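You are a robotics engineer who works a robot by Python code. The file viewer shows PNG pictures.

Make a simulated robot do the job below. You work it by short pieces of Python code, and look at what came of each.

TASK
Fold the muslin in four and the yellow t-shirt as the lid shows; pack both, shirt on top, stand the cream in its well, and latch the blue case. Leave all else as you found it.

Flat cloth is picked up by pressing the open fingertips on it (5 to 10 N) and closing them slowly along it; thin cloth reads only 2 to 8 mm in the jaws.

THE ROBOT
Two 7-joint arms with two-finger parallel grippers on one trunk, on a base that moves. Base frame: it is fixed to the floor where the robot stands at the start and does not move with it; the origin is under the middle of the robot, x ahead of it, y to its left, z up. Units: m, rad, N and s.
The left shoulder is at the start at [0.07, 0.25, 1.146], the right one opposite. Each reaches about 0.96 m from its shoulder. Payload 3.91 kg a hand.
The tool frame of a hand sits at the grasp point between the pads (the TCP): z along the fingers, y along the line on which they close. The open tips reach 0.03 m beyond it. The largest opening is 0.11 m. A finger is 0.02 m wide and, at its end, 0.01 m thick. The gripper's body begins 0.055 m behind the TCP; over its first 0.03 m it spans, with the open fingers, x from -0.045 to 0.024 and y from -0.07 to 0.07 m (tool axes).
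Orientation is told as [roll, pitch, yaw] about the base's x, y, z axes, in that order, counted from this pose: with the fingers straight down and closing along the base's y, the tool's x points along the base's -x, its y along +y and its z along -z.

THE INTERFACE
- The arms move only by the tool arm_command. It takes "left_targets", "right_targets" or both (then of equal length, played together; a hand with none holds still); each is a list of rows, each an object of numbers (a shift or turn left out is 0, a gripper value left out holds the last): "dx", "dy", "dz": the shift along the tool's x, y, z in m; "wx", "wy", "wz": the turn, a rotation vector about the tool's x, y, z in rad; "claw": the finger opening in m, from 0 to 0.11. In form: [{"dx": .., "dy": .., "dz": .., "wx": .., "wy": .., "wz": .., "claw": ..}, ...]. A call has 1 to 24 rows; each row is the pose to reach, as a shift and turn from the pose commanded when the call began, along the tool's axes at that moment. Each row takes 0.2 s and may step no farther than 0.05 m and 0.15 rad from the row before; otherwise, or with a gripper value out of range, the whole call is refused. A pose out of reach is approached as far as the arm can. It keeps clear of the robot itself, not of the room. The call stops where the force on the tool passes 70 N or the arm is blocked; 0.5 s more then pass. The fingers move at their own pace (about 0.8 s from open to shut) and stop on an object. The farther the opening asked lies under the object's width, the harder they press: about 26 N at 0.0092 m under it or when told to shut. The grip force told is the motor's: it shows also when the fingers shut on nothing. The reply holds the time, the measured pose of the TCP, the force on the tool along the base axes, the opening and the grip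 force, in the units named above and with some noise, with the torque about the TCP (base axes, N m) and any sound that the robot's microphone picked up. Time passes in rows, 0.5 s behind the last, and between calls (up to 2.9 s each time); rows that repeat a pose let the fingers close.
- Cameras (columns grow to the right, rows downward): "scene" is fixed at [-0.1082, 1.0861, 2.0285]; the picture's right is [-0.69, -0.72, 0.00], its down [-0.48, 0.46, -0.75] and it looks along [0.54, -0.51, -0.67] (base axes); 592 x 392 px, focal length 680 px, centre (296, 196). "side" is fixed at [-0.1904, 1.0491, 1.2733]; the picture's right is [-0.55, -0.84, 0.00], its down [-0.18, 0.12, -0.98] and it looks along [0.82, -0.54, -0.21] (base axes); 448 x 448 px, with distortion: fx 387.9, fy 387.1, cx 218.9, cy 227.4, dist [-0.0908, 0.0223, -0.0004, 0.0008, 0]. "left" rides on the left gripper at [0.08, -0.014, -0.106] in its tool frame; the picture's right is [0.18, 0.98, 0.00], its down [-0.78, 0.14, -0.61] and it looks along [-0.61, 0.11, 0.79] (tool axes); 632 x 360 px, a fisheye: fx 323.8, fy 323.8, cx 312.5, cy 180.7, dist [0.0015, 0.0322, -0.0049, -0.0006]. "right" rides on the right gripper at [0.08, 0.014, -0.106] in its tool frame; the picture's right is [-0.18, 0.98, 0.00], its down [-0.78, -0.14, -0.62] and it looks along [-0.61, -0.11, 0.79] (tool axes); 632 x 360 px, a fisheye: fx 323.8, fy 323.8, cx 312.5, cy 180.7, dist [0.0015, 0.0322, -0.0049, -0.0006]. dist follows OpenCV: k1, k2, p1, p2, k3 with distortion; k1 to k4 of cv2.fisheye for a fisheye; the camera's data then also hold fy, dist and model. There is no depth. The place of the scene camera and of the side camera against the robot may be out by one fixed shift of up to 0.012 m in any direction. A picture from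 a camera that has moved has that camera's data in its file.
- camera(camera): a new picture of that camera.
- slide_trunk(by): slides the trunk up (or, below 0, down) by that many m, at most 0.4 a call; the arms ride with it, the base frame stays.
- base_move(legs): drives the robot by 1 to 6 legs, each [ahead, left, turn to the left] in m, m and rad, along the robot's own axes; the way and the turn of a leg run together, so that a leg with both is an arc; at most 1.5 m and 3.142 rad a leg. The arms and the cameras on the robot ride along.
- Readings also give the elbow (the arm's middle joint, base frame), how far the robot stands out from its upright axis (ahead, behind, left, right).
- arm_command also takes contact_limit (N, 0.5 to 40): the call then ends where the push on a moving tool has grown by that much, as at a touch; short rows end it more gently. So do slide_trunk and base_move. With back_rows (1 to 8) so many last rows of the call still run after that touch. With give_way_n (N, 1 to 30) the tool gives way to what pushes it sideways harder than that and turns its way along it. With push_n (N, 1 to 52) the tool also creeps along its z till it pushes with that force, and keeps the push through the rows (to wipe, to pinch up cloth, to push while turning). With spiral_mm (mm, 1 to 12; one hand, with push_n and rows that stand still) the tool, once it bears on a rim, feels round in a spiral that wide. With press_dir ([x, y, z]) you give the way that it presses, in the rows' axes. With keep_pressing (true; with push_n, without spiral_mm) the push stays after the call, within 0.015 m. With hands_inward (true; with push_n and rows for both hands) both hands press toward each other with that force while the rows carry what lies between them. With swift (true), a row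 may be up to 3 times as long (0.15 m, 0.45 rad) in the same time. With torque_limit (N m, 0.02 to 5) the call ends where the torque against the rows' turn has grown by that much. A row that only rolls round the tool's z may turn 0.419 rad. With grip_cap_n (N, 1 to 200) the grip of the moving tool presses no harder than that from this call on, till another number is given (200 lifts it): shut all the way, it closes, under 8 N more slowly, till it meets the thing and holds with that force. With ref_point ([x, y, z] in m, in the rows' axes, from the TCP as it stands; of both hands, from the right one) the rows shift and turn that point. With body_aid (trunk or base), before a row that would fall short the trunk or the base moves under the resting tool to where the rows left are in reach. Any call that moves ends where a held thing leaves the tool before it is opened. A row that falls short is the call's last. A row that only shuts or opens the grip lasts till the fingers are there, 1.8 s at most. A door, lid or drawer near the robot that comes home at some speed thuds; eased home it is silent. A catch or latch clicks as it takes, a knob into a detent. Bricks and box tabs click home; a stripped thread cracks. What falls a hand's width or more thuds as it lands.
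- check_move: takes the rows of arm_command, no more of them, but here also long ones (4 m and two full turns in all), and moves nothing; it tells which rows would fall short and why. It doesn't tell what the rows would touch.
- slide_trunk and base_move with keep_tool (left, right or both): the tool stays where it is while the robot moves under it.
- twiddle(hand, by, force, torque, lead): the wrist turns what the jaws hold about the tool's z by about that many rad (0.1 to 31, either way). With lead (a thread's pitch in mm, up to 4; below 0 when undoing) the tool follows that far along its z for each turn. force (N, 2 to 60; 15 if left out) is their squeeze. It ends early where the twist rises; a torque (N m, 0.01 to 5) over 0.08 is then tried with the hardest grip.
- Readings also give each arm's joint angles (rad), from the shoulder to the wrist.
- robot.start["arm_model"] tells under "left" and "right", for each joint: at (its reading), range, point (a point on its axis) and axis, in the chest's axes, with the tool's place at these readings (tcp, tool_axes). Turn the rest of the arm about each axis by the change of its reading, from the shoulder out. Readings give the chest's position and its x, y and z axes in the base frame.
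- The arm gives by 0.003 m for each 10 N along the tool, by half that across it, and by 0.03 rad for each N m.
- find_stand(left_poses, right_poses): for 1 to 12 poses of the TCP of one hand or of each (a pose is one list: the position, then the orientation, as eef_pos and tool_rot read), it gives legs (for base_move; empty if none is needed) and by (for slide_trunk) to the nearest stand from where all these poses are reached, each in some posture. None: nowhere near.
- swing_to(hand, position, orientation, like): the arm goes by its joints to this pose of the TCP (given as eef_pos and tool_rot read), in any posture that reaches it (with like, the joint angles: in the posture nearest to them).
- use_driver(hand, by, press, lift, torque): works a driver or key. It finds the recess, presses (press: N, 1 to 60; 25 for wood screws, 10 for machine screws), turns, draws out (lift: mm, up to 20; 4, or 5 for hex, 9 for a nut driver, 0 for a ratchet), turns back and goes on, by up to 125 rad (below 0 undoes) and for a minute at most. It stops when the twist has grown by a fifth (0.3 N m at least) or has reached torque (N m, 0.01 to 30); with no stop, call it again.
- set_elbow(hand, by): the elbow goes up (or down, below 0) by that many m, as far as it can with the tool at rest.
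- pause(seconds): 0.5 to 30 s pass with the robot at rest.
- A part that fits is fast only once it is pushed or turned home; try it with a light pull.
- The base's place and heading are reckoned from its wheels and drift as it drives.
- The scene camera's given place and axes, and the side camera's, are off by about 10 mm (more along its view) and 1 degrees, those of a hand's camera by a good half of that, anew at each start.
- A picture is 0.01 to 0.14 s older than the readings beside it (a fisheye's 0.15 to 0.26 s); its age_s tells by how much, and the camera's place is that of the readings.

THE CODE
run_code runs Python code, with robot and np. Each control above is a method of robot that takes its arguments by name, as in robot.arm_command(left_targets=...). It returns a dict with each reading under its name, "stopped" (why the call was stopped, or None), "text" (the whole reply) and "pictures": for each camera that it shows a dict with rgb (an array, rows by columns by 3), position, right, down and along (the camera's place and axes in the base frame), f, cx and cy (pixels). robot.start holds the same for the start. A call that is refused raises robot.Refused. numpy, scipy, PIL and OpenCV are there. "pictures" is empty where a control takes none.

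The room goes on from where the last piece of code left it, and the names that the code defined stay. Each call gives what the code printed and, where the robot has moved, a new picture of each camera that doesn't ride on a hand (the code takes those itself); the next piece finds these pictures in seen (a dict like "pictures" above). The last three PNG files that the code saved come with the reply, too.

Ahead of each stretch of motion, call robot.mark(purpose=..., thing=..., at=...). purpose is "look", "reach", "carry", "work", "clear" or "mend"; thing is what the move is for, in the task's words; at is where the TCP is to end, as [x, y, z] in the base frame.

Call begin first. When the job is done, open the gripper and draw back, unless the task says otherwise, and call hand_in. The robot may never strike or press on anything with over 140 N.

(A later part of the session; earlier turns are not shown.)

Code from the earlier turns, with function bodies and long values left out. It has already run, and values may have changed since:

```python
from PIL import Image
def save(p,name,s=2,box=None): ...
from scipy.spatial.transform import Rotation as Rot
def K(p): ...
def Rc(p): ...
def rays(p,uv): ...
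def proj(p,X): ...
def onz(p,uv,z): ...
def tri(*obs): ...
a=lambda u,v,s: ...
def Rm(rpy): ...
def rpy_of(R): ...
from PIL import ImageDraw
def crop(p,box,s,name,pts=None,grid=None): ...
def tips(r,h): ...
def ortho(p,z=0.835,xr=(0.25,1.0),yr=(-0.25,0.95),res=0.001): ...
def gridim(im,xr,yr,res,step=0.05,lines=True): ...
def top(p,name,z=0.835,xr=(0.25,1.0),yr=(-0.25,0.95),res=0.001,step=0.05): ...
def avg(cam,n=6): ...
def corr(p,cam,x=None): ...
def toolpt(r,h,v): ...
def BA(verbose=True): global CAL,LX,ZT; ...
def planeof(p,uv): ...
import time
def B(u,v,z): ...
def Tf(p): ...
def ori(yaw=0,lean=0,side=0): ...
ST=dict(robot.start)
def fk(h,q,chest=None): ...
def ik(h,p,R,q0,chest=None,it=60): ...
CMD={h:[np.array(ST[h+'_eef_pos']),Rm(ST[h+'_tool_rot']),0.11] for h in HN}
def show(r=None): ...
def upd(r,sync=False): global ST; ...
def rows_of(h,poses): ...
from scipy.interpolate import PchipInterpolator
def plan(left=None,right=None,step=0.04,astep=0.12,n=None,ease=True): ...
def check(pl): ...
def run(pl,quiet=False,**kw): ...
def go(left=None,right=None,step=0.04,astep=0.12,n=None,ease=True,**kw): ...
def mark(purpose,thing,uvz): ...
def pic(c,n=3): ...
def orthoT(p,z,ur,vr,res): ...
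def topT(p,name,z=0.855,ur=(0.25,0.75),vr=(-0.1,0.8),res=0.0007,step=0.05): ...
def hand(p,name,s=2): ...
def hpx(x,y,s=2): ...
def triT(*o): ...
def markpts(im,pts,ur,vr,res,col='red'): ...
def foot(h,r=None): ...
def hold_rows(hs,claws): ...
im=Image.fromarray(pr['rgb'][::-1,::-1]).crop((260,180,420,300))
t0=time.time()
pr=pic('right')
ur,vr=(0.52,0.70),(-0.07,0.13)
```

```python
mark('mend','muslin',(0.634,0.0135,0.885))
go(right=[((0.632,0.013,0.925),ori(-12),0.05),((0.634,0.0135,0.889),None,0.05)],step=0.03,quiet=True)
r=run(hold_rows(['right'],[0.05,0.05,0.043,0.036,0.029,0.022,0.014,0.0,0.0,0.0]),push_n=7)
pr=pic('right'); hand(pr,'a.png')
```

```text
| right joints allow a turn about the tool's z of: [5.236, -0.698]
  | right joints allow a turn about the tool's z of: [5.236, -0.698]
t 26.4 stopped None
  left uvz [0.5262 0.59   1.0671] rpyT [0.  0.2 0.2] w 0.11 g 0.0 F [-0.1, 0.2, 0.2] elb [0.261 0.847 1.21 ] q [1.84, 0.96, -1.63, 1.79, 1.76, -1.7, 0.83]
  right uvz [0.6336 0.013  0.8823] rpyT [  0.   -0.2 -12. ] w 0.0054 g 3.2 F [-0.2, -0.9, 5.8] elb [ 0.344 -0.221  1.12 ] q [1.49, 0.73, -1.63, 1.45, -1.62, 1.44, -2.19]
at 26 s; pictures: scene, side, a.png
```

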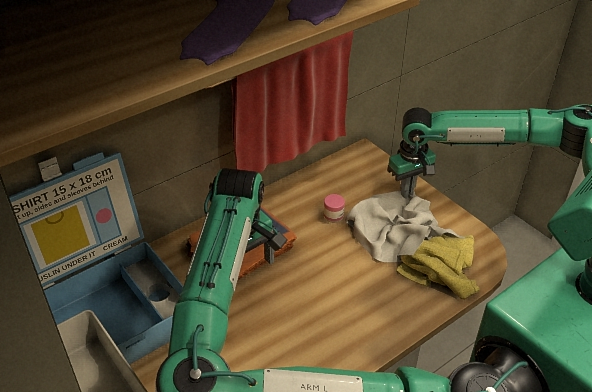

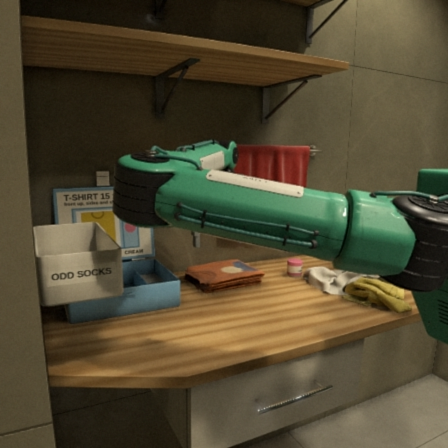

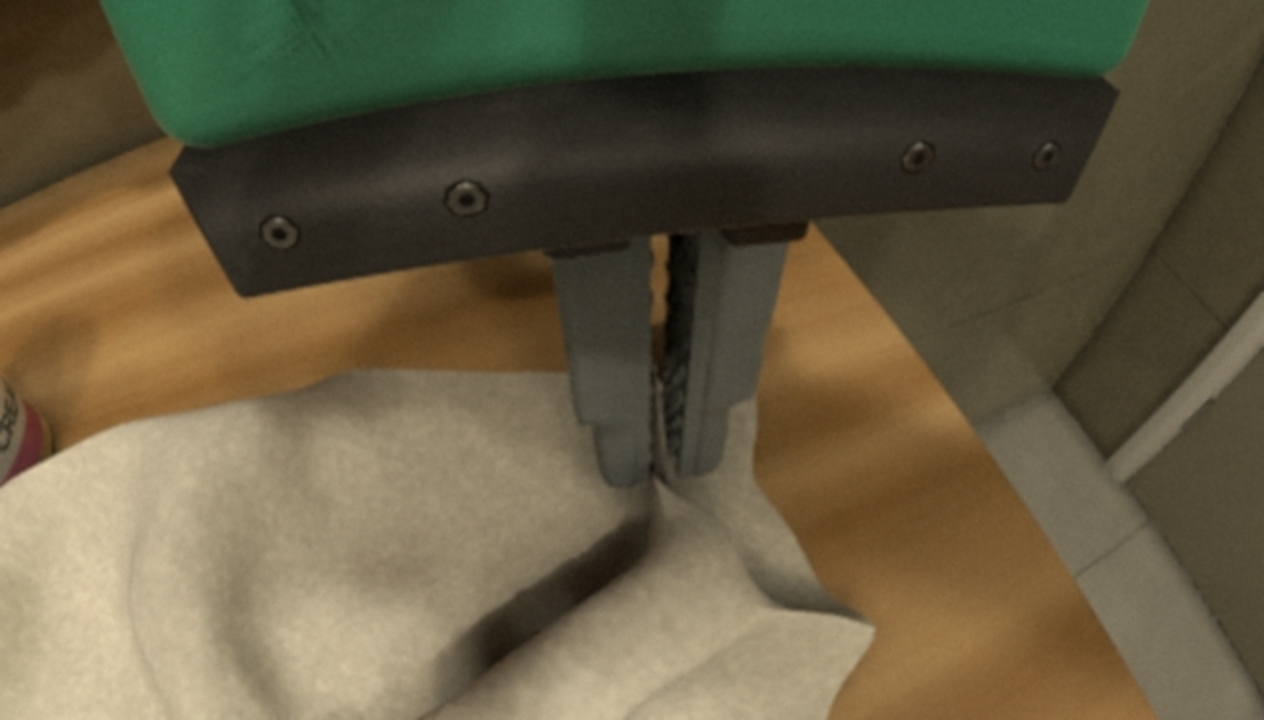

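```python
mark('carry','muslin',(0.44,0.25,1.33))
p_=plan(right=[((0.625,0.015,1.0),None,0),((0.56,0.06,1.15),ori(-12,10),0)],step=0.03)
run(p_)
pr=pic('right'); hand(pr,'a.png')
crop(pic('scene',4),(315,85,515,305),5,'c.png',None,10)
```

```text
| right joints allow a turn about the tool's z of: [4.887, -1.047]
t 29.2 stopped None
  left uvz [0.5268 0.5898 1.0668] rpyT [0.  0.2 0.2] w 0.11 g 0.0 F [-0.1, 0.0, 0.1] elb [0.261 0.847 1.209] q [1.84, 0.96, -1.63, 1.79, 1.76, -1.7, 0.83]
  right uvz [0.5627 0.0592 1.1471] rpyT [  2.   -9.2 -12.1] w 0.0022 g 26.2 F [0.0, -0.1, 0.0] elb [ 0.322 -0.232  1.232] q [1.86, 0.77, -1.46, 1.72, -1.45, 1.75, -1.95]
at 30 s; pictures: scene, side, a.png, c.png
```

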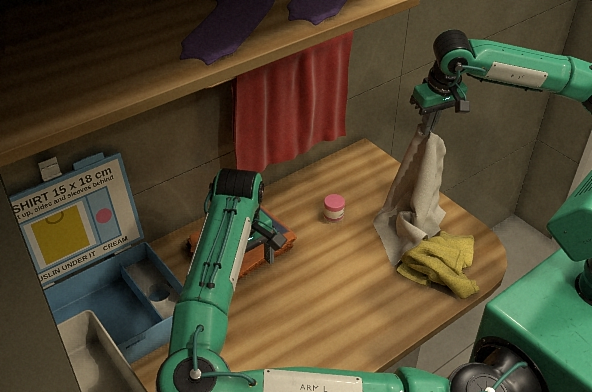

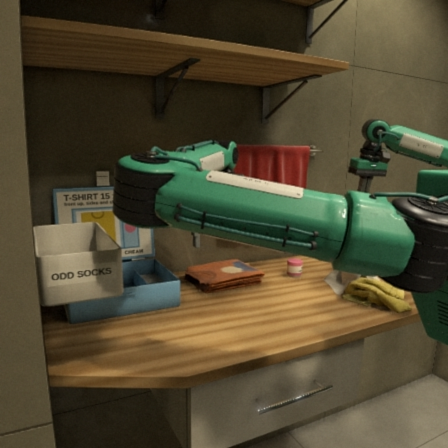

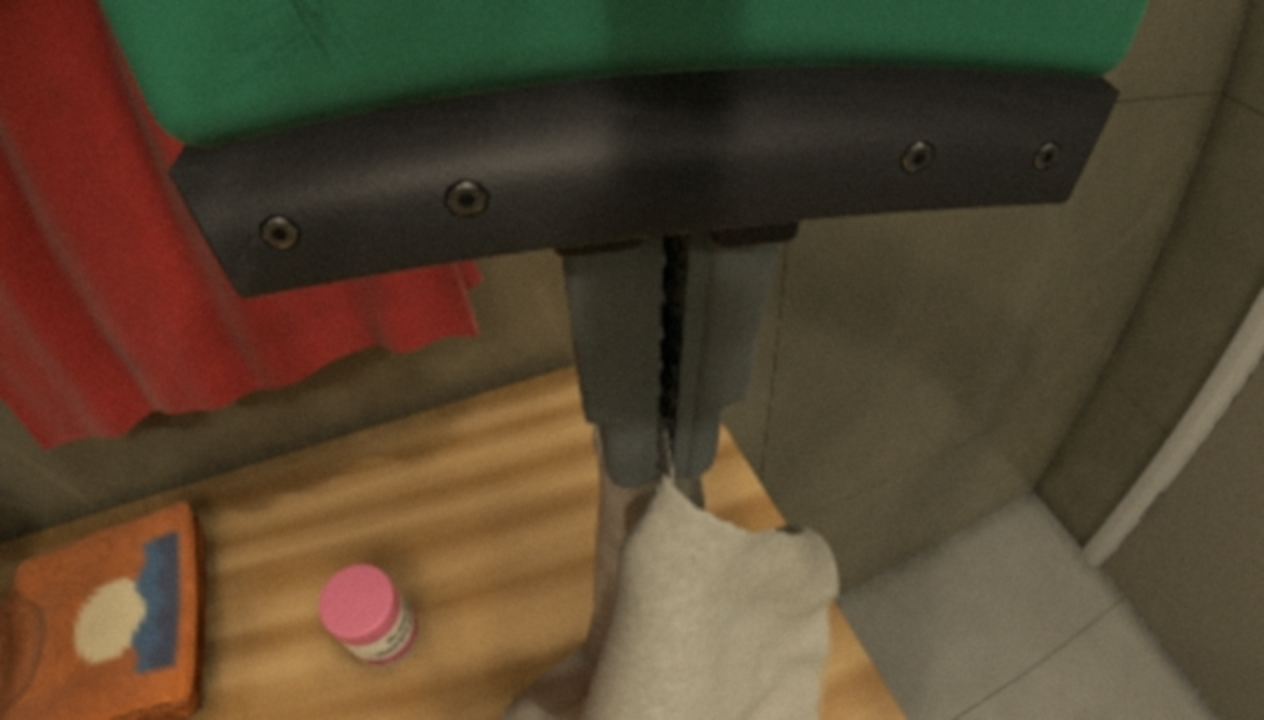

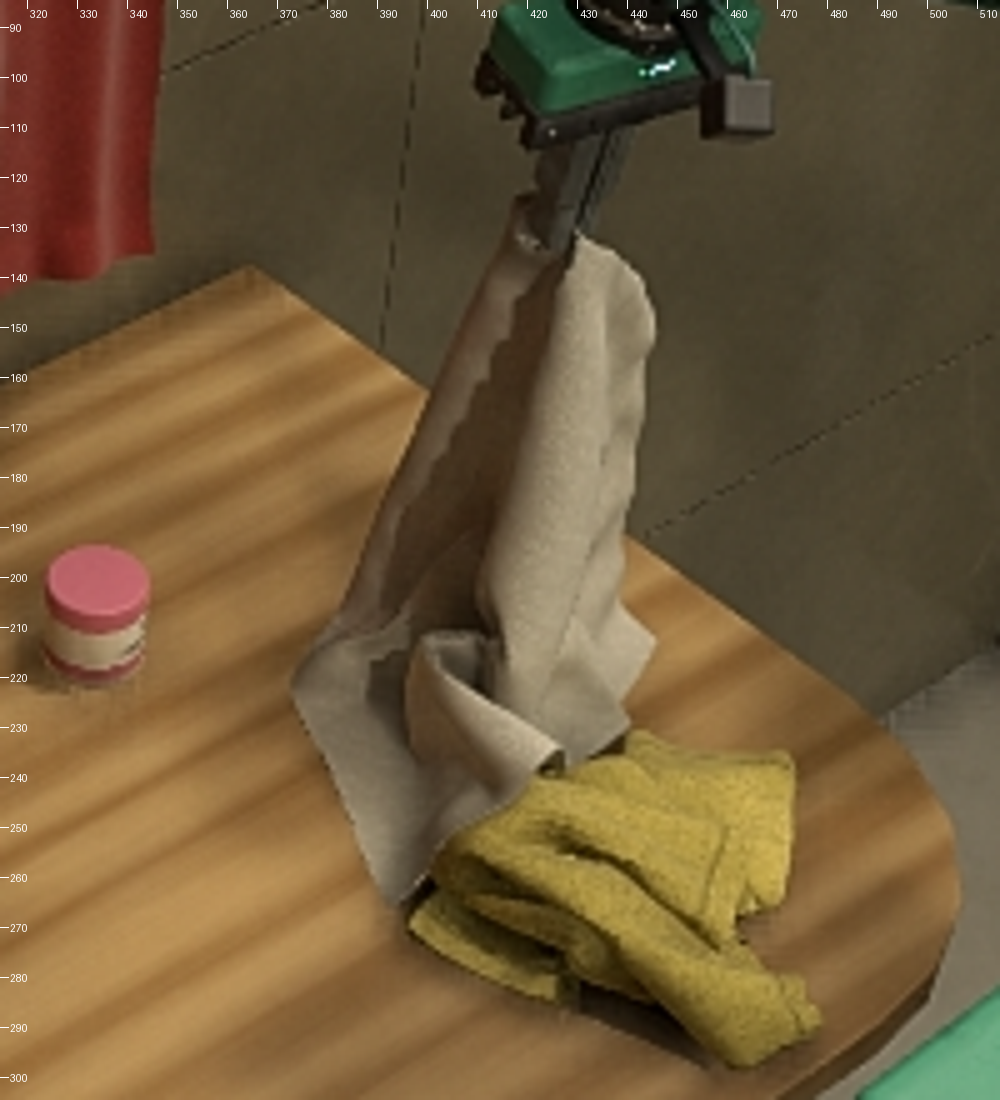

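```python
def sim(pl):
    for h,ps in pl.items():
        q=np.array(ST[h+'_joint angles']); out=[]
        for p,R,c in ps:
            q,e=ik(h,p,R,q); out.append((Tf(fk(h,q)[2][3]),Tf(fk(h,q)[2][5]),e))
        E=np.array([o[0] for o in out]);Wr=np.array([o[1] for o in out])
        print(h,'elbow end',E[-1].round(3),'max v',E[:,1].max().round(3),'min z',E[:,2].min().round(3),'wrist end',Wr[-1].round(3),'q',q.round(2),'err',max(o[2] for o in out).round(4))
mark('carry','muslin',(0.50,0.17,1.32))
p_=plan(right=[((0.53,0.10,1.25),ori(-12,28),0),((0.50,0.17,1.32),ori(-12,45),0)],
        left=[((0.51,0.52,1.06),ori(-45,0,-22),0.08),((0.49,0.44,1.06),ori(-90,0,-50),0.06)],step=0.03)
check(p_); sim(p_)
```

```text
check: every row is in reach
left elbow end [0.249 0.86  1.117] max v 0.86 min z 1.117 wrist end [0.49  0.586 1.182] q [ 1.43  1.01 -1.29  1.94  2.13 -1.07 -0.77] err 0.0
right elbow end [ 0.319 -0.177  1.333] max v -0.177 min z 1.237 wrist end [0.366 0.17  1.454] q [ 2.14  0.6  -1.36  1.91 -1.71  1.72 -1.64] err 0.0002
at 30 s; pictures: scene, side
```

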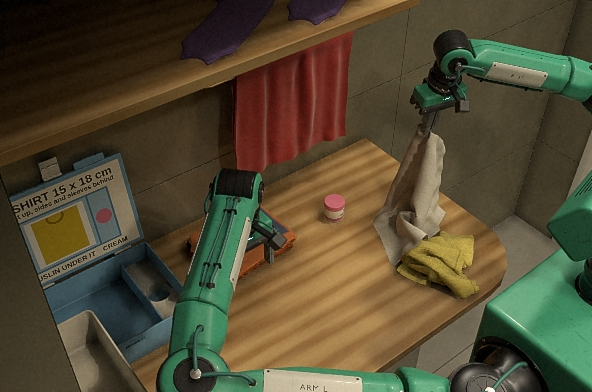

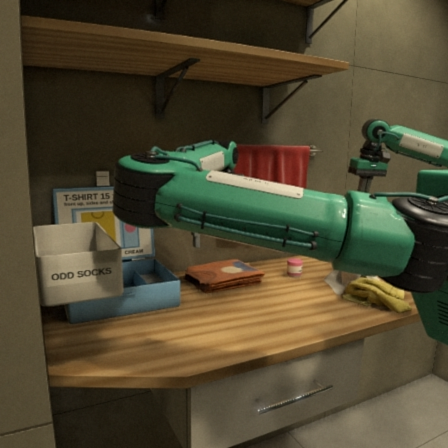

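```python
mark('reach','muslin',(0.49,0.42,1.07))
r=upd(robot.set_elbow(hand='left',by=0.13)); show(); print([l for l in r['text'].split('\n') if not l.startswith(('left_','right_'))])
p_=plan(right=[((0.53,0.10,1.25),ori(-12,28),0),((0.50,0.17,1.32),ori(-12,45),0)],
        left=[((0.51,0.51,1.07),ori(-45,0,-22),0.08),((0.49,0.42,1.07),ori(-90,0,-50),0.06)],step=0.03)
check(p_); sim(p_)
```

```text
t 31.8 stopped None
  left uvz [0.5265 0.5894 1.0676] rpyT [-0.   0.1  0.3] w 0.11 g 0.1 F [-0.2, 0.0, 0.4] elb [0.236 0.813 1.333] q [2.34, 0.82, -2.33, 1.79, 2.04, -1.35, 0.72]
  right uvz [0.5617 0.0582 1.1473] rpyT [  2.1  -9.2 -12.1] w 0.0022 g 26.0 F [-0.1, -0.4, -0.1] elb [ 0.322 -0.233  1.233] q [1.86, 0.77, -1.46, 1.73, -1.45, 1.75, -1.95]
['time: 31.8', 'trunk travel left (down, up): [-0.581, 0.359]', 'robot x, y, heading: [-0.01, 0.2812, -0.097]', 'stands out: [0.64, 0.29, 0.62, 0.59]', 'chest position: [-0.0065, 0.2796, 1.1447]', 'chest axes: [[0.9951, -0.0992, -0.0037], [0.0992, 0.9951, 0.0004], [0.0036, -0.0007, 1.0]]']
check: every row is in reach
left elbow end [0.254 0.851 1.207] max v 0.851 min z 1.207 wrist end [0.49  0.566 1.192] q [ 1.85  0.98 -1.79  1.94  2.36 -0.87 -0.89] err 0.0
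right elbow end [ 0.319 -0.177  1.333] max v -0.177 min z 1.237 wrist end [0.366 0.17  1.454] q [ 2.14  0.59 -1.36  1.91 -1.71  1.72 -1.64] err 0.0002
at 32 s; pictures: scene, side
```

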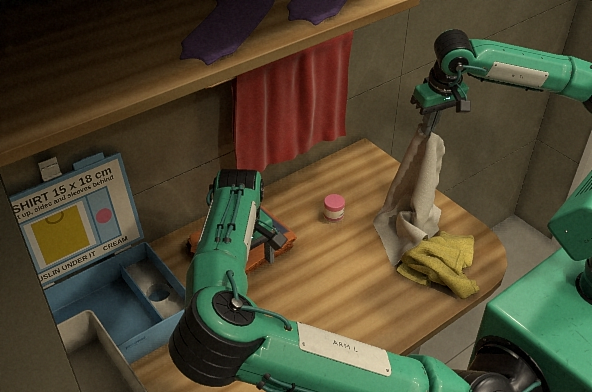

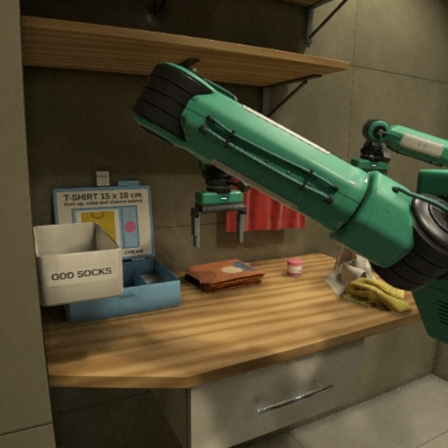

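```python
mark('carry','muslin',(0.50,0.17,1.32))
run(p_)
pl=pic('left');pr=pic('right');S1=pic('scene',4);D1=pic('side',4)
hand(pl,'a.png');hand(pr,'b.png')
crop(S1,(330,40,520,305),4.5,'c.png',None,10)
```

```text
| left joints allow a turn about the tool's z of: [2.269, -4.189] / right joints allow a turn about the tool's z of: [4.712, -1.222]
t 36.3 stopped None
  left uvz [0.4892 0.4198 1.0706] rpyT [  0.2 -50.1 -89.9] w 0.06 g 0.0 F [-1.0, 0.3, 0.2] elb [0.254 0.855 1.191] q [1.78, 0.99, -1.69, 1.96, 2.29, -0.89, -0.83]
  right uvz [0.5034 0.1693 1.3183] rpyT [ 11.7 -43.1 -16.4] w 0.0022 g 26.1 F [-0.2, -0.1, 0.2] elb [ 0.319 -0.179  1.332] q [2.14, 0.6, -1.35, 1.92, -1.7, 1.72, -1.64]
at 37 s; pictures: scene, side, a.png, b.png, c.png
```

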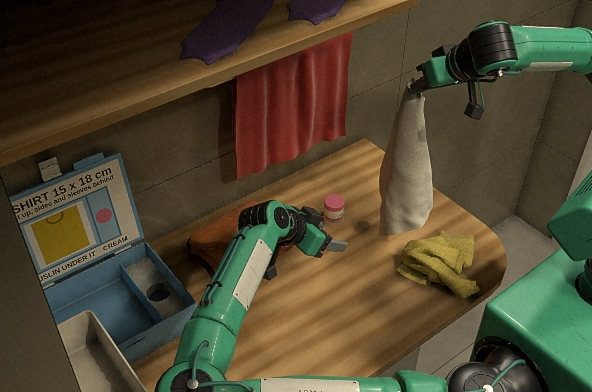

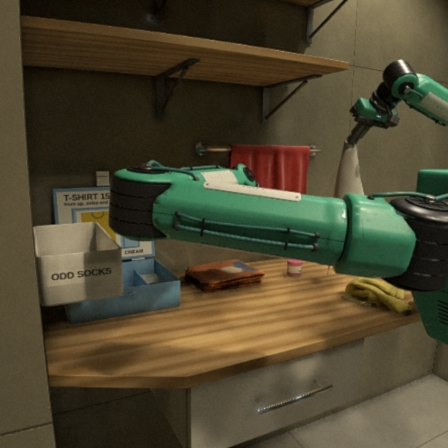

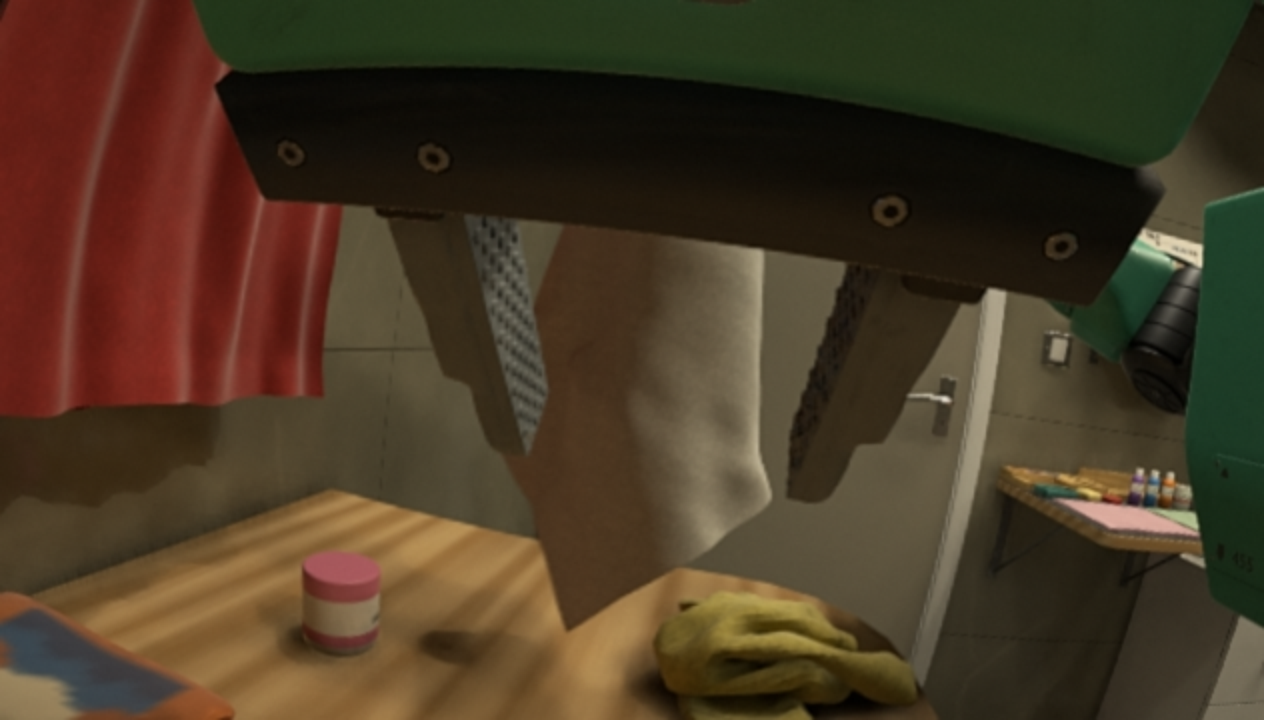

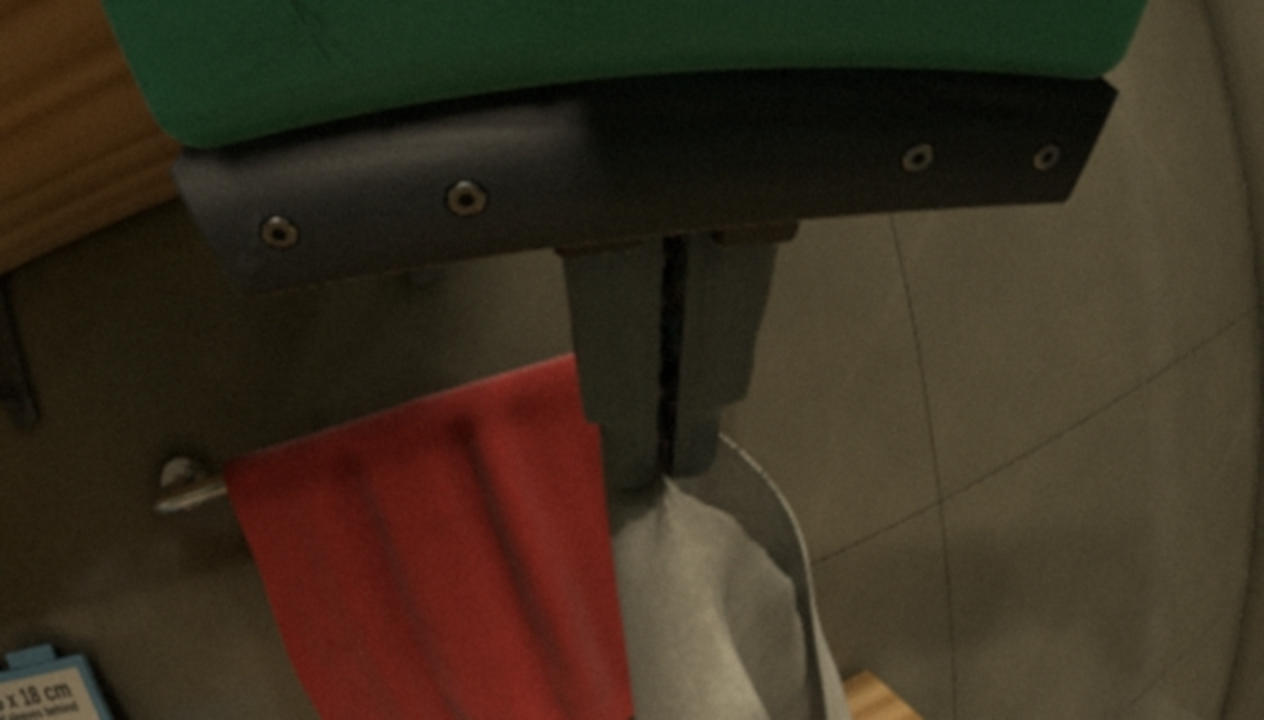

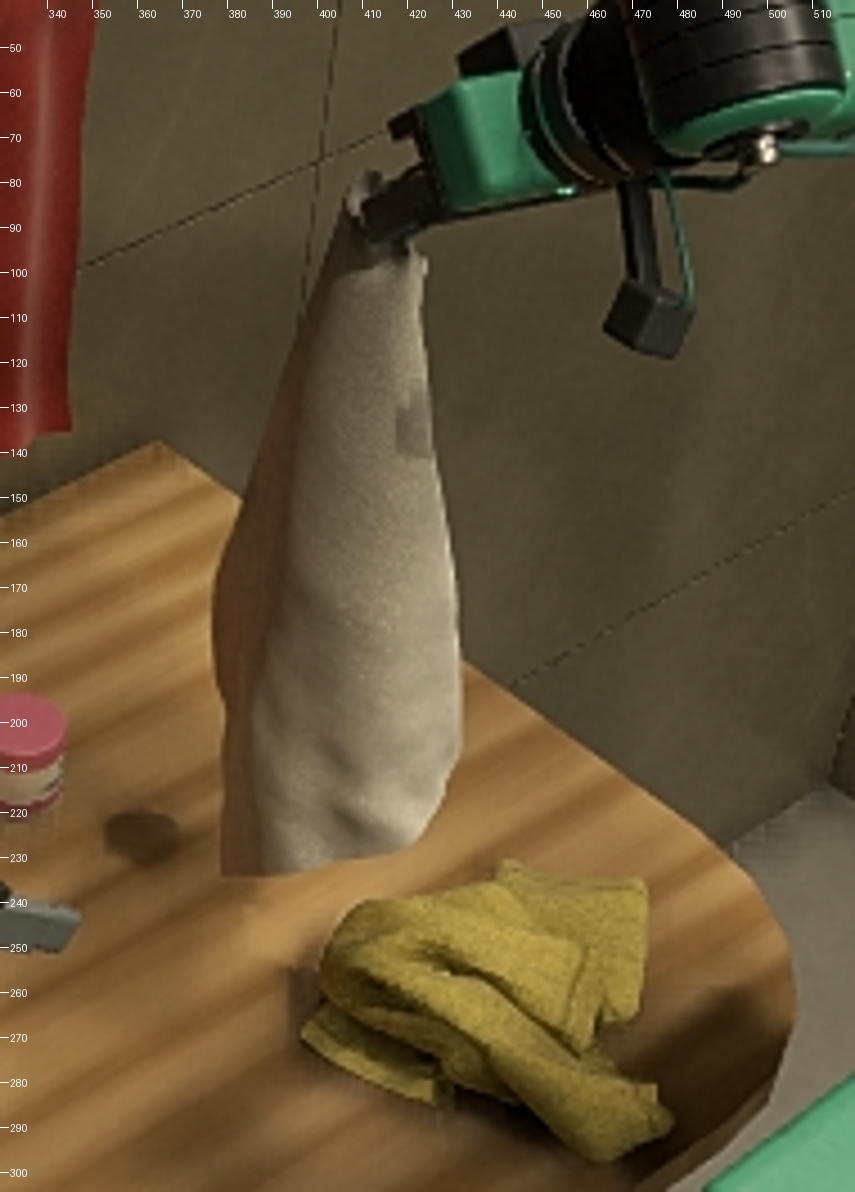

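```python
Bp,e=triT((pl,hpx(568,631)),(S1,(378.5,234))); tip=Tf(toolpt(ST,'right',(0,0,0.03)))
print(Bp,e,tip,np.linalg.norm(Bp-tip))
print(triT((pl,hpx(771,497)),(S1,(423,226))))
p_=plan(right=[((0.46,0.18,1.335),ori(-100,18),0),((0.42,0.19,1.34),ori(-185,0),0)],step=0.03)
check(p_); sim(p_)
```

```text
[0.5389 0.2046 0.9007] [0.0005, 0.0005] [0.5243 0.1695 1.2968] 0.3979673934874153
(array([0.4354, 0.1816, 0.9948]), [0.0005, 0.0005])
check: every row is in reach
right elbow end [ 0.295 -0.133  1.399] max v -0.133 min z 1.334 wrist end [0.42 0.19 1.53] q [ 2.34  0.47 -1.56  1.58 -0.86  1.9   1.33] err 0.0002
at 39 s; pictures: scene, side
```

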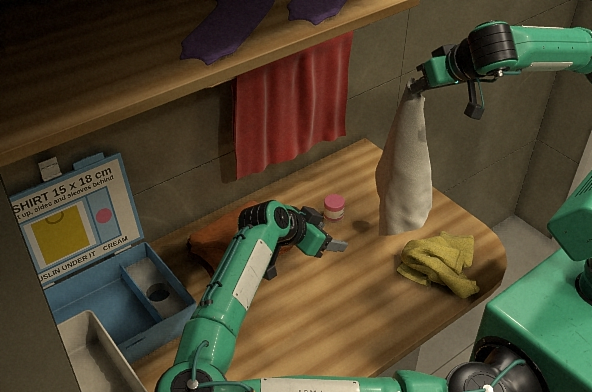

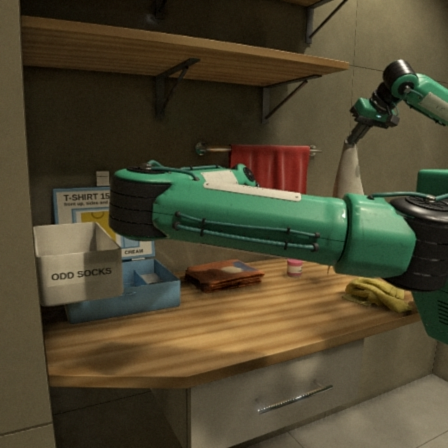

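```python
from scipy.spatial.transform import RotationSpline
def plan(left=None,right=None,step=0.04,astep=0.12,n=None,ease=True):
    W={}
    for h,w in(('left',left),('right',right)):
        if w is None: continue
        L_=[(CMD[h][0],CMD[h][1],CMD[h][2])]
        for e in w:
            e=tuple(e)+(None,)*(3-len(e))
            L_.append((L_[-1][0] if e[0] is None else B(*e[0]),L_[-1][1] if e[1] is None else e[1],L_[-1][2] if e[2] is None else e[2]))
        W[h]=L_
    m=len(next(iter(W.values()))); seg=np.full(m-1,0.05); RV={}
    for h,L_ in W.items():
        RV[h]=np.array([Rot.from_matrix(L_[i+1][1]@L_[i][1].T).as_rotvec() for i in range(m-1)])
        for i in range(m-1):
            seg[i]=max(seg[i],np.linalg.norm(L_[i+1][0]-L_[i][0])/step,np.linalg.norm(RV[h][i])/astep,abs(L_[i+1][2]-L_[i][2])/0.04)
    s=np.r_[0,np.cumsum(seg)]
    N=n or max(1,int(np.ceil(s[-1]*(1.1 if ease else 1))))
    while True:
        tt=np.arange(1,N+1)/N
        if ease and N>3: tt=tt-0.05*np.sin(2*np.pi*tt)
        ss=np.clip(tt*s[-1],0,s[-1]); out={};ok=True
        for h,L_ in W.items():
            pp=PchipInterpolator(s,np.array([e[0] for e in L_]))(ss); cc=np.interp(ss,s,[e[2] for e in L_]); out[h]=[]
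            for i in range(N):
                k=min(np.searchsorted(s,ss[i],side='right')-1,m-2); f=(ss[i]-s[k])/seg[k]
                out[h].append((pp[i],Rot.from_rotvec(RV[h][k]*f).as_matrix()@L_[k][1],cc[i]))
            prev=L_[0]
            for e in out[h]:
                if np.linalg.norm(e[0]-prev[0])>0.0485 or np.linalg.norm(Rot.from_matrix(e[1]@prev[1].T).as_rotvec())>0.145: ok=False
                prev=e
        if ok: return out
        N+=1
mark('work','muslin',(0.39,0.24,1.325))
p_=plan(right=[((0.44,0.20,1.325),ori(-75,20),0),((0.39,0.24,1.325),ori(-170,0),0)],step=0.03,astep=0.135)
check(p_); sim(p_); print(len(p_['right']))
run(p_)
pl=pic('left');pr=pic('right');S1=pic('scene',4);D1=pic('side',4)
hand(pl,'a.png');hand(pr,'b.png')
crop(S1,(340,70,520,335),4.5,'c.png',None,10)
```

```text
check: every row is in reach
right elbow end [ 0.3   -0.104  1.411] max v -0.103 min z 1.336 wrist end [0.39  0.24  1.515] q [ 2.35  0.39 -1.55  1.63 -0.81  1.82  1.18] err 0.0002
26
  | right joints allow a turn about the tool's z of: [3.665, -2.793]
  | right joints allow a turn about the tool's z of: [2.443, -4.189]
t 45.4 stopped None
  left uvz [0.4893 0.4204 1.0707] rpyT [  0.2 -50.1 -89.9] w 0.06 g 0.0 F [-0.9, 0.3, 0.1] elb [0.254 0.855 1.191] q [1.78, 0.99, -1.69, 1.96, 2.29, -0.89, -0.83]
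  right uvz [0.3923 0.2381 1.324 ] rpyT [  -0.1   -0.5 -169.8] w 0.0022 g 25.9 F [0.0, 0.1, -0.3] elb [ 0.251 -0.102  1.454] q [2.54, 0.39, -1.79, 1.64, -0.67, 1.7, 1.04]
at 46 s; pictures: scene, side, a.png, b.png, c.png
```

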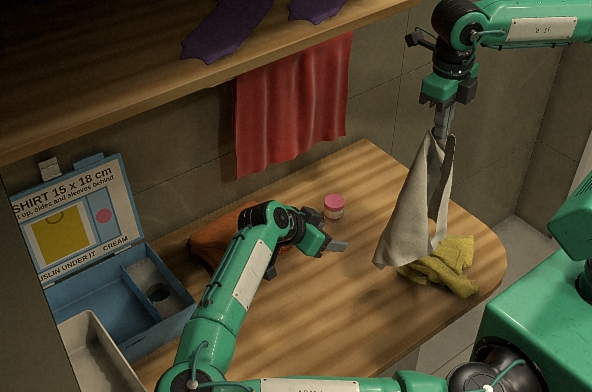

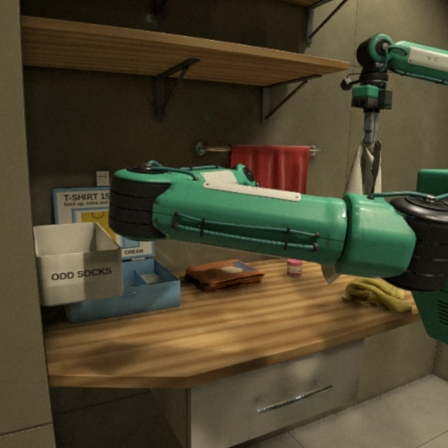

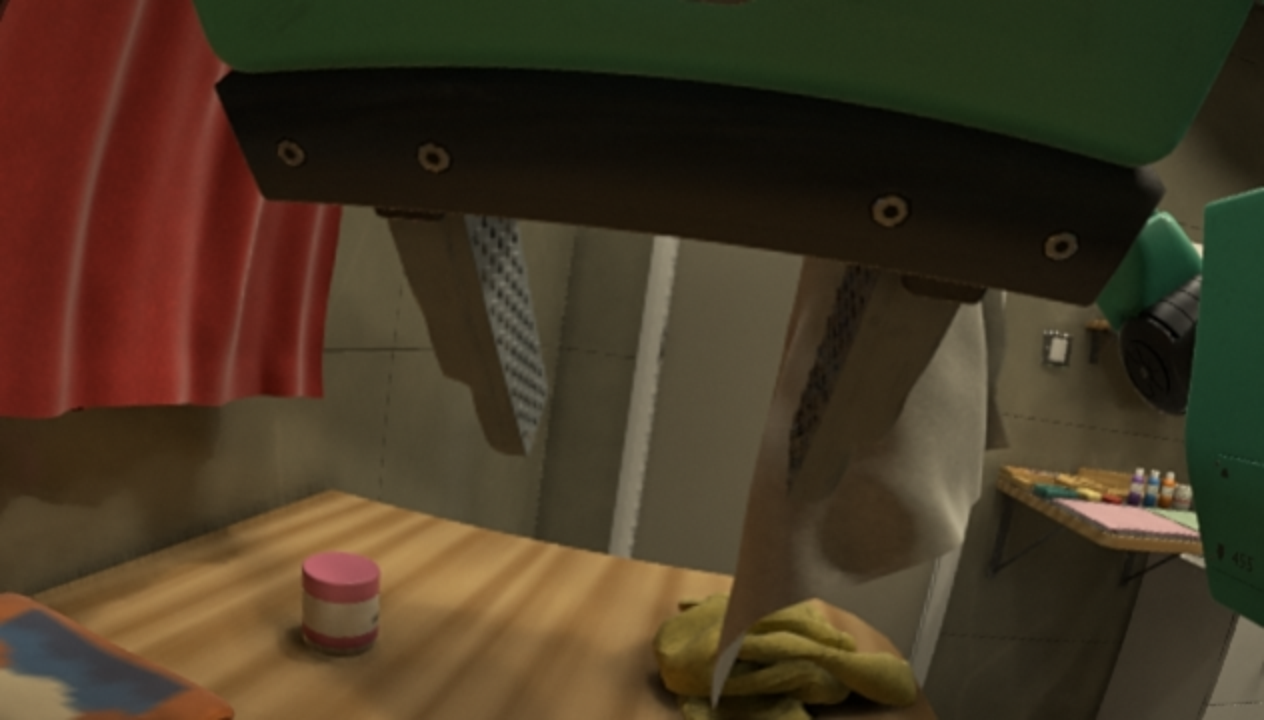

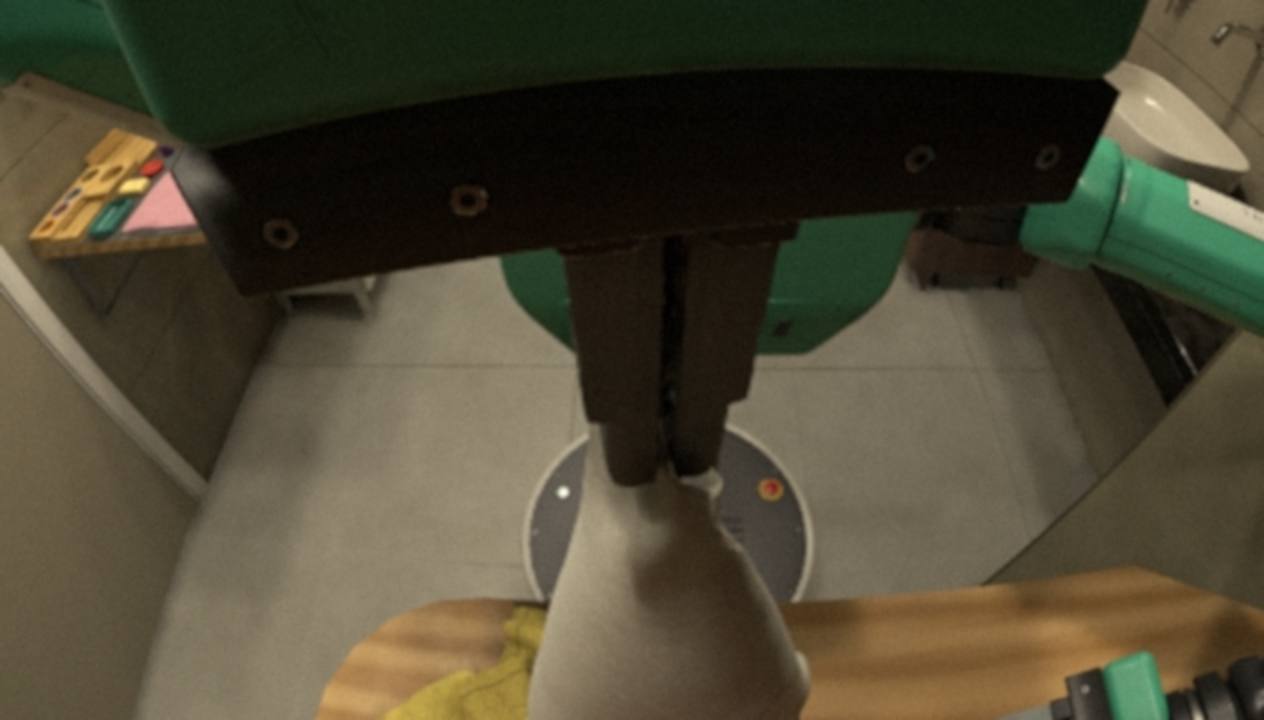

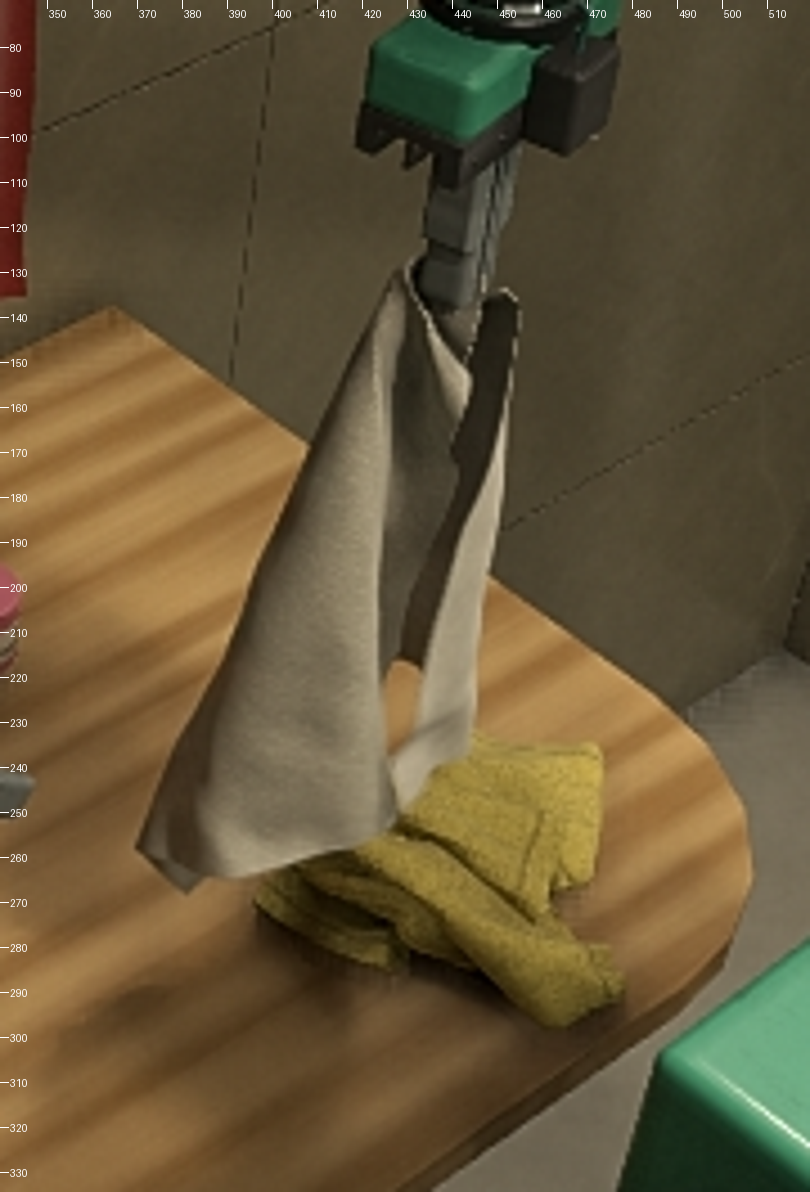

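```python
pl=pic('left',5);pr=pic('right');S1=pic('scene',6);D1=pic('side',6)
def hcrop(p,box,s,name,pts=None,gain=1.0):
    "box in the turned full-size picture"
    arr=np.clip(p['rgb'][::-1,::-1].astype(float)*gain,0,255).astype(np.uint8)
    im=Image.fromarray(arr).crop(box); im=im.resize((int(im.width*s),int(im.height*s)),Image.BICUBIC); d=ImageDraw.Draw(im)
    for u in range((box[0]//10+1)*10,box[2],10):
        x=(u+.5-box[0])*s; d.line([x,0,x,8],fill='white'); d.text((x+2,8),str(u),fill='white')
    for v in range((box[1]//10+1)*10,box[3],10):
        y=(v+.5-box[1])*s; d.line([0,y,8,y],fill='white'); d.text((10,y-5),str(v),fill='white')
    if pts is not None:
        for i,(u,v) in enumerate(proj(p,pts)):
            x=(631-u+.5-box[0])*s;y=(359-v+.5-box[1])*s; d.ellipse([x-3,y-3,x+3,y+3],outline='cyan'); d.text((x+4,y-4),str(i),fill='cyan')
    if name: im.save(name)
    return im
H=lambda x,y:(631-x,359-y)
hcrop(pl,(320,110,560,360),4,'a.png',gain=1.5)
crop(D1,(310,125,400,295),6,'b.png',None,10)
crop(S1,(360,115,480,285),6,'c.png',None,10)
```

```text
at 48 s; pictures: a.png, b.png, c.png
```

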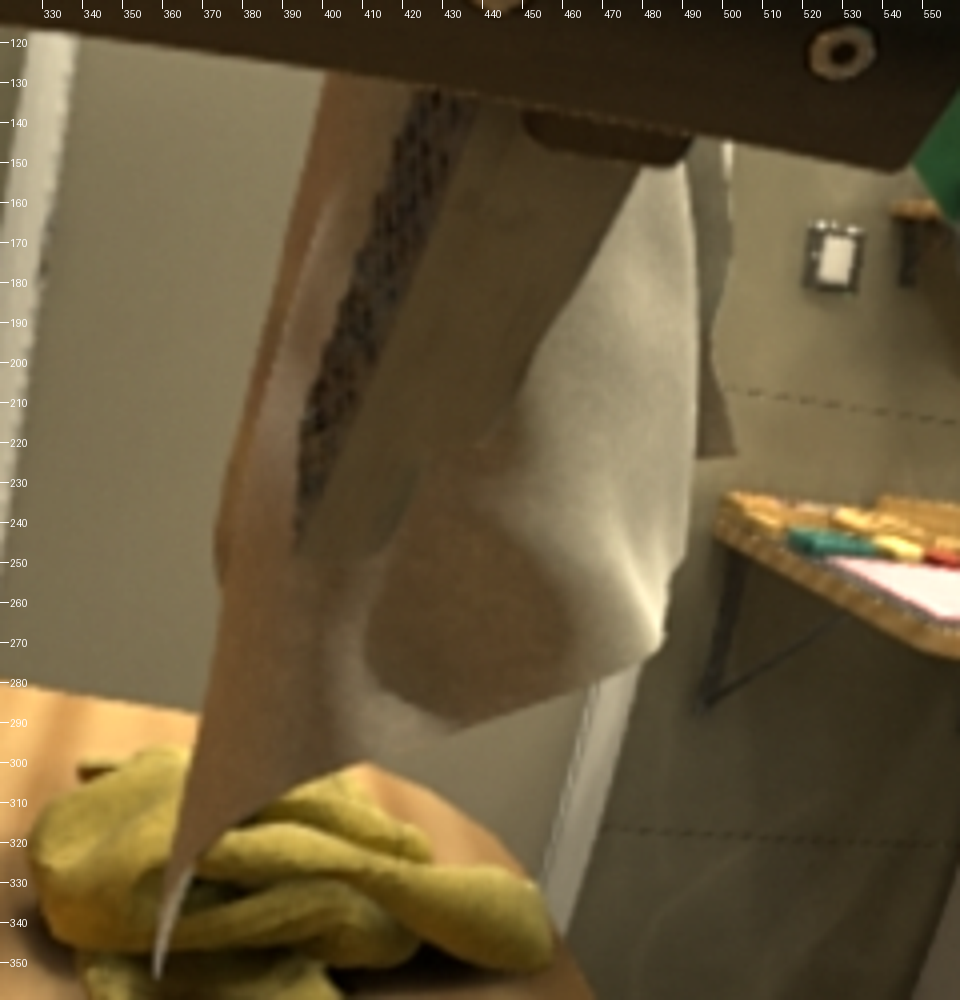

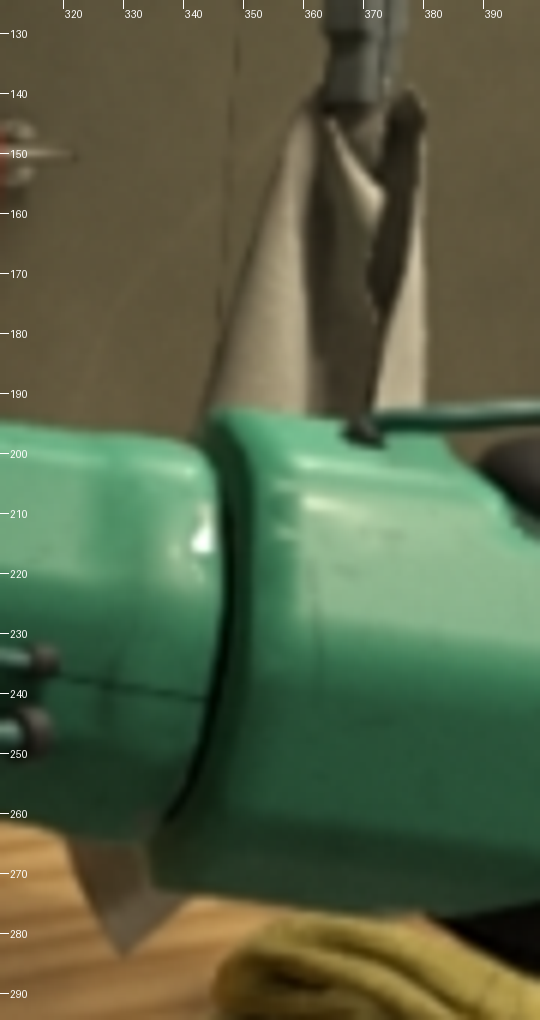

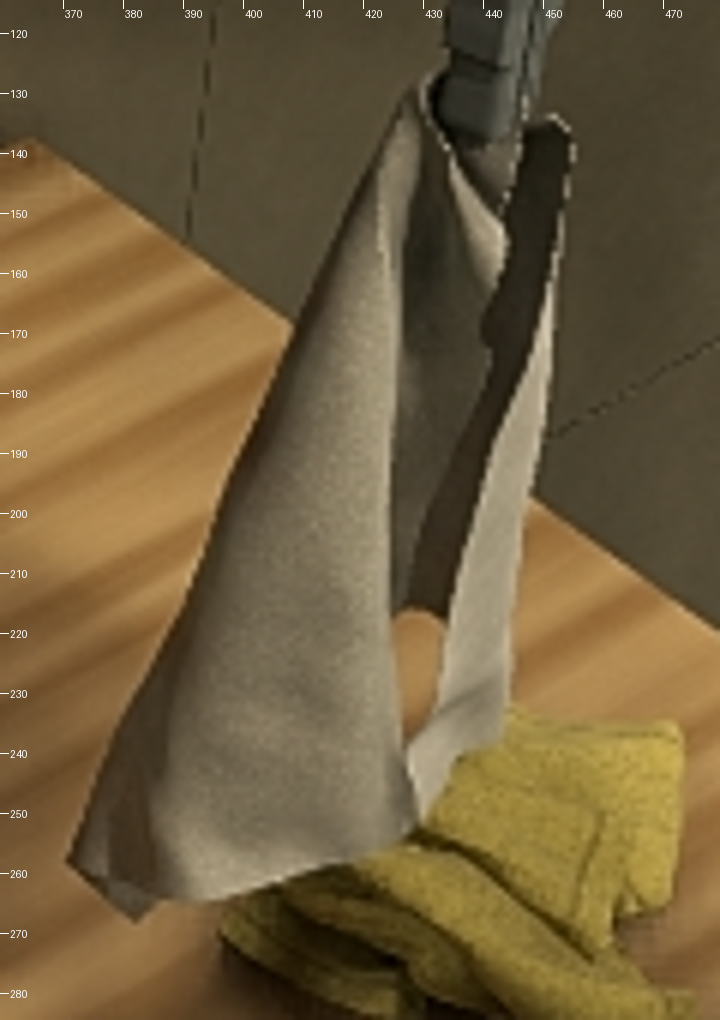

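```python
print('B',triT((pl,H(358.5,354)),(S1,(382,268)),(D1,(330,283.5))))
for uv in [(443.5,238),(427.5,241.5),(435.5,240.5),(429,253),(433.5,218)]:
    print(uv,triT((pl,H(503,223)),(S1,uv)),triT((pl,H(485,270)),(S1,uv)),triT((pl,H(491,247)),(S1,uv)))
print(Tf(toolpt(ST,'right',(0,0,0.03))))
def epi(p,uv,t0=0.15,t1=0.6,n=10): return p['position']+np.linspace(t0,t1,n)[:,None]*rays(p,uv)
E=epi(pl,H(503,223),0.3,0.48); print(Tf(E))
crop(S1,(400,190,470,270),12,'c.png',E,10)
```

```text
B (array([0.4518, 0.2761, 0.9086]), [0.0004, 0.0012, 0.001])
(443.5, 238) (array([0.3346, 0.2381, 1.0565]), [0.0118, 0.0118]) (array([0.3455, 0.2184, 1.0142]), [0.0266, 0.0266]) (array([0.3417, 0.2254, 1.0338]), [0.0181, 0.0181])
(427.5, 241.5) (array([0.3487, 0.2696, 1.0579]), [0.0097, 0.0097]) (array([0.3589, 0.2525, 1.0199]), [0.0229, 0.0229]) (array([0.3554, 0.2587, 1.0375]), [0.0154, 0.0154])
(435.5, 240.5) (array([0.3413, 0.2543, 1.0567]), [0.01, 0.01]) (array([0.3518, 0.2358, 1.0165]), [0.024, 0.024]) (array([0.3482, 0.2425, 1.0352]), [0.016, 0.016])
(429, 253) (array([0.3413, 0.2733, 1.0501]), [0.0017, 0.0017]) (array([0.3511, 0.2546, 1.0108]), [0.0112, 0.0112]) (array([0.3477, 0.2617, 1.0292]), [0.0038, 0.0038])
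(433.5, 218) (array([0.3547, 0.2463, 1.0728]), [0.0324, 0.0324]) (array([0.366 , 0.2315, 1.0351]), [0.0469, 0.0469]) (array([0.362 , 0.236 , 1.0523]), [0.0388, 0.0388])
[0.3921 0.2381 1.294 ]
[[0.3465 0.2809 1.052 ]
 [0.3376 0.2631 1.0504]
 [0.3286 0.2453 1.0487]
 [0.3197 0.2275 1.0471]
 [0.3108 0.2097 1.0454]
 [0.3018 0.1918 1.0438]
 [0.2929 0.174  1.0421]
 [0.284  0.1562 1.0404]
 [0.275  0.1384 1.0388]
 [0.2661 0.1206 1.0371]]
at 48 s; pictures: c.png
```

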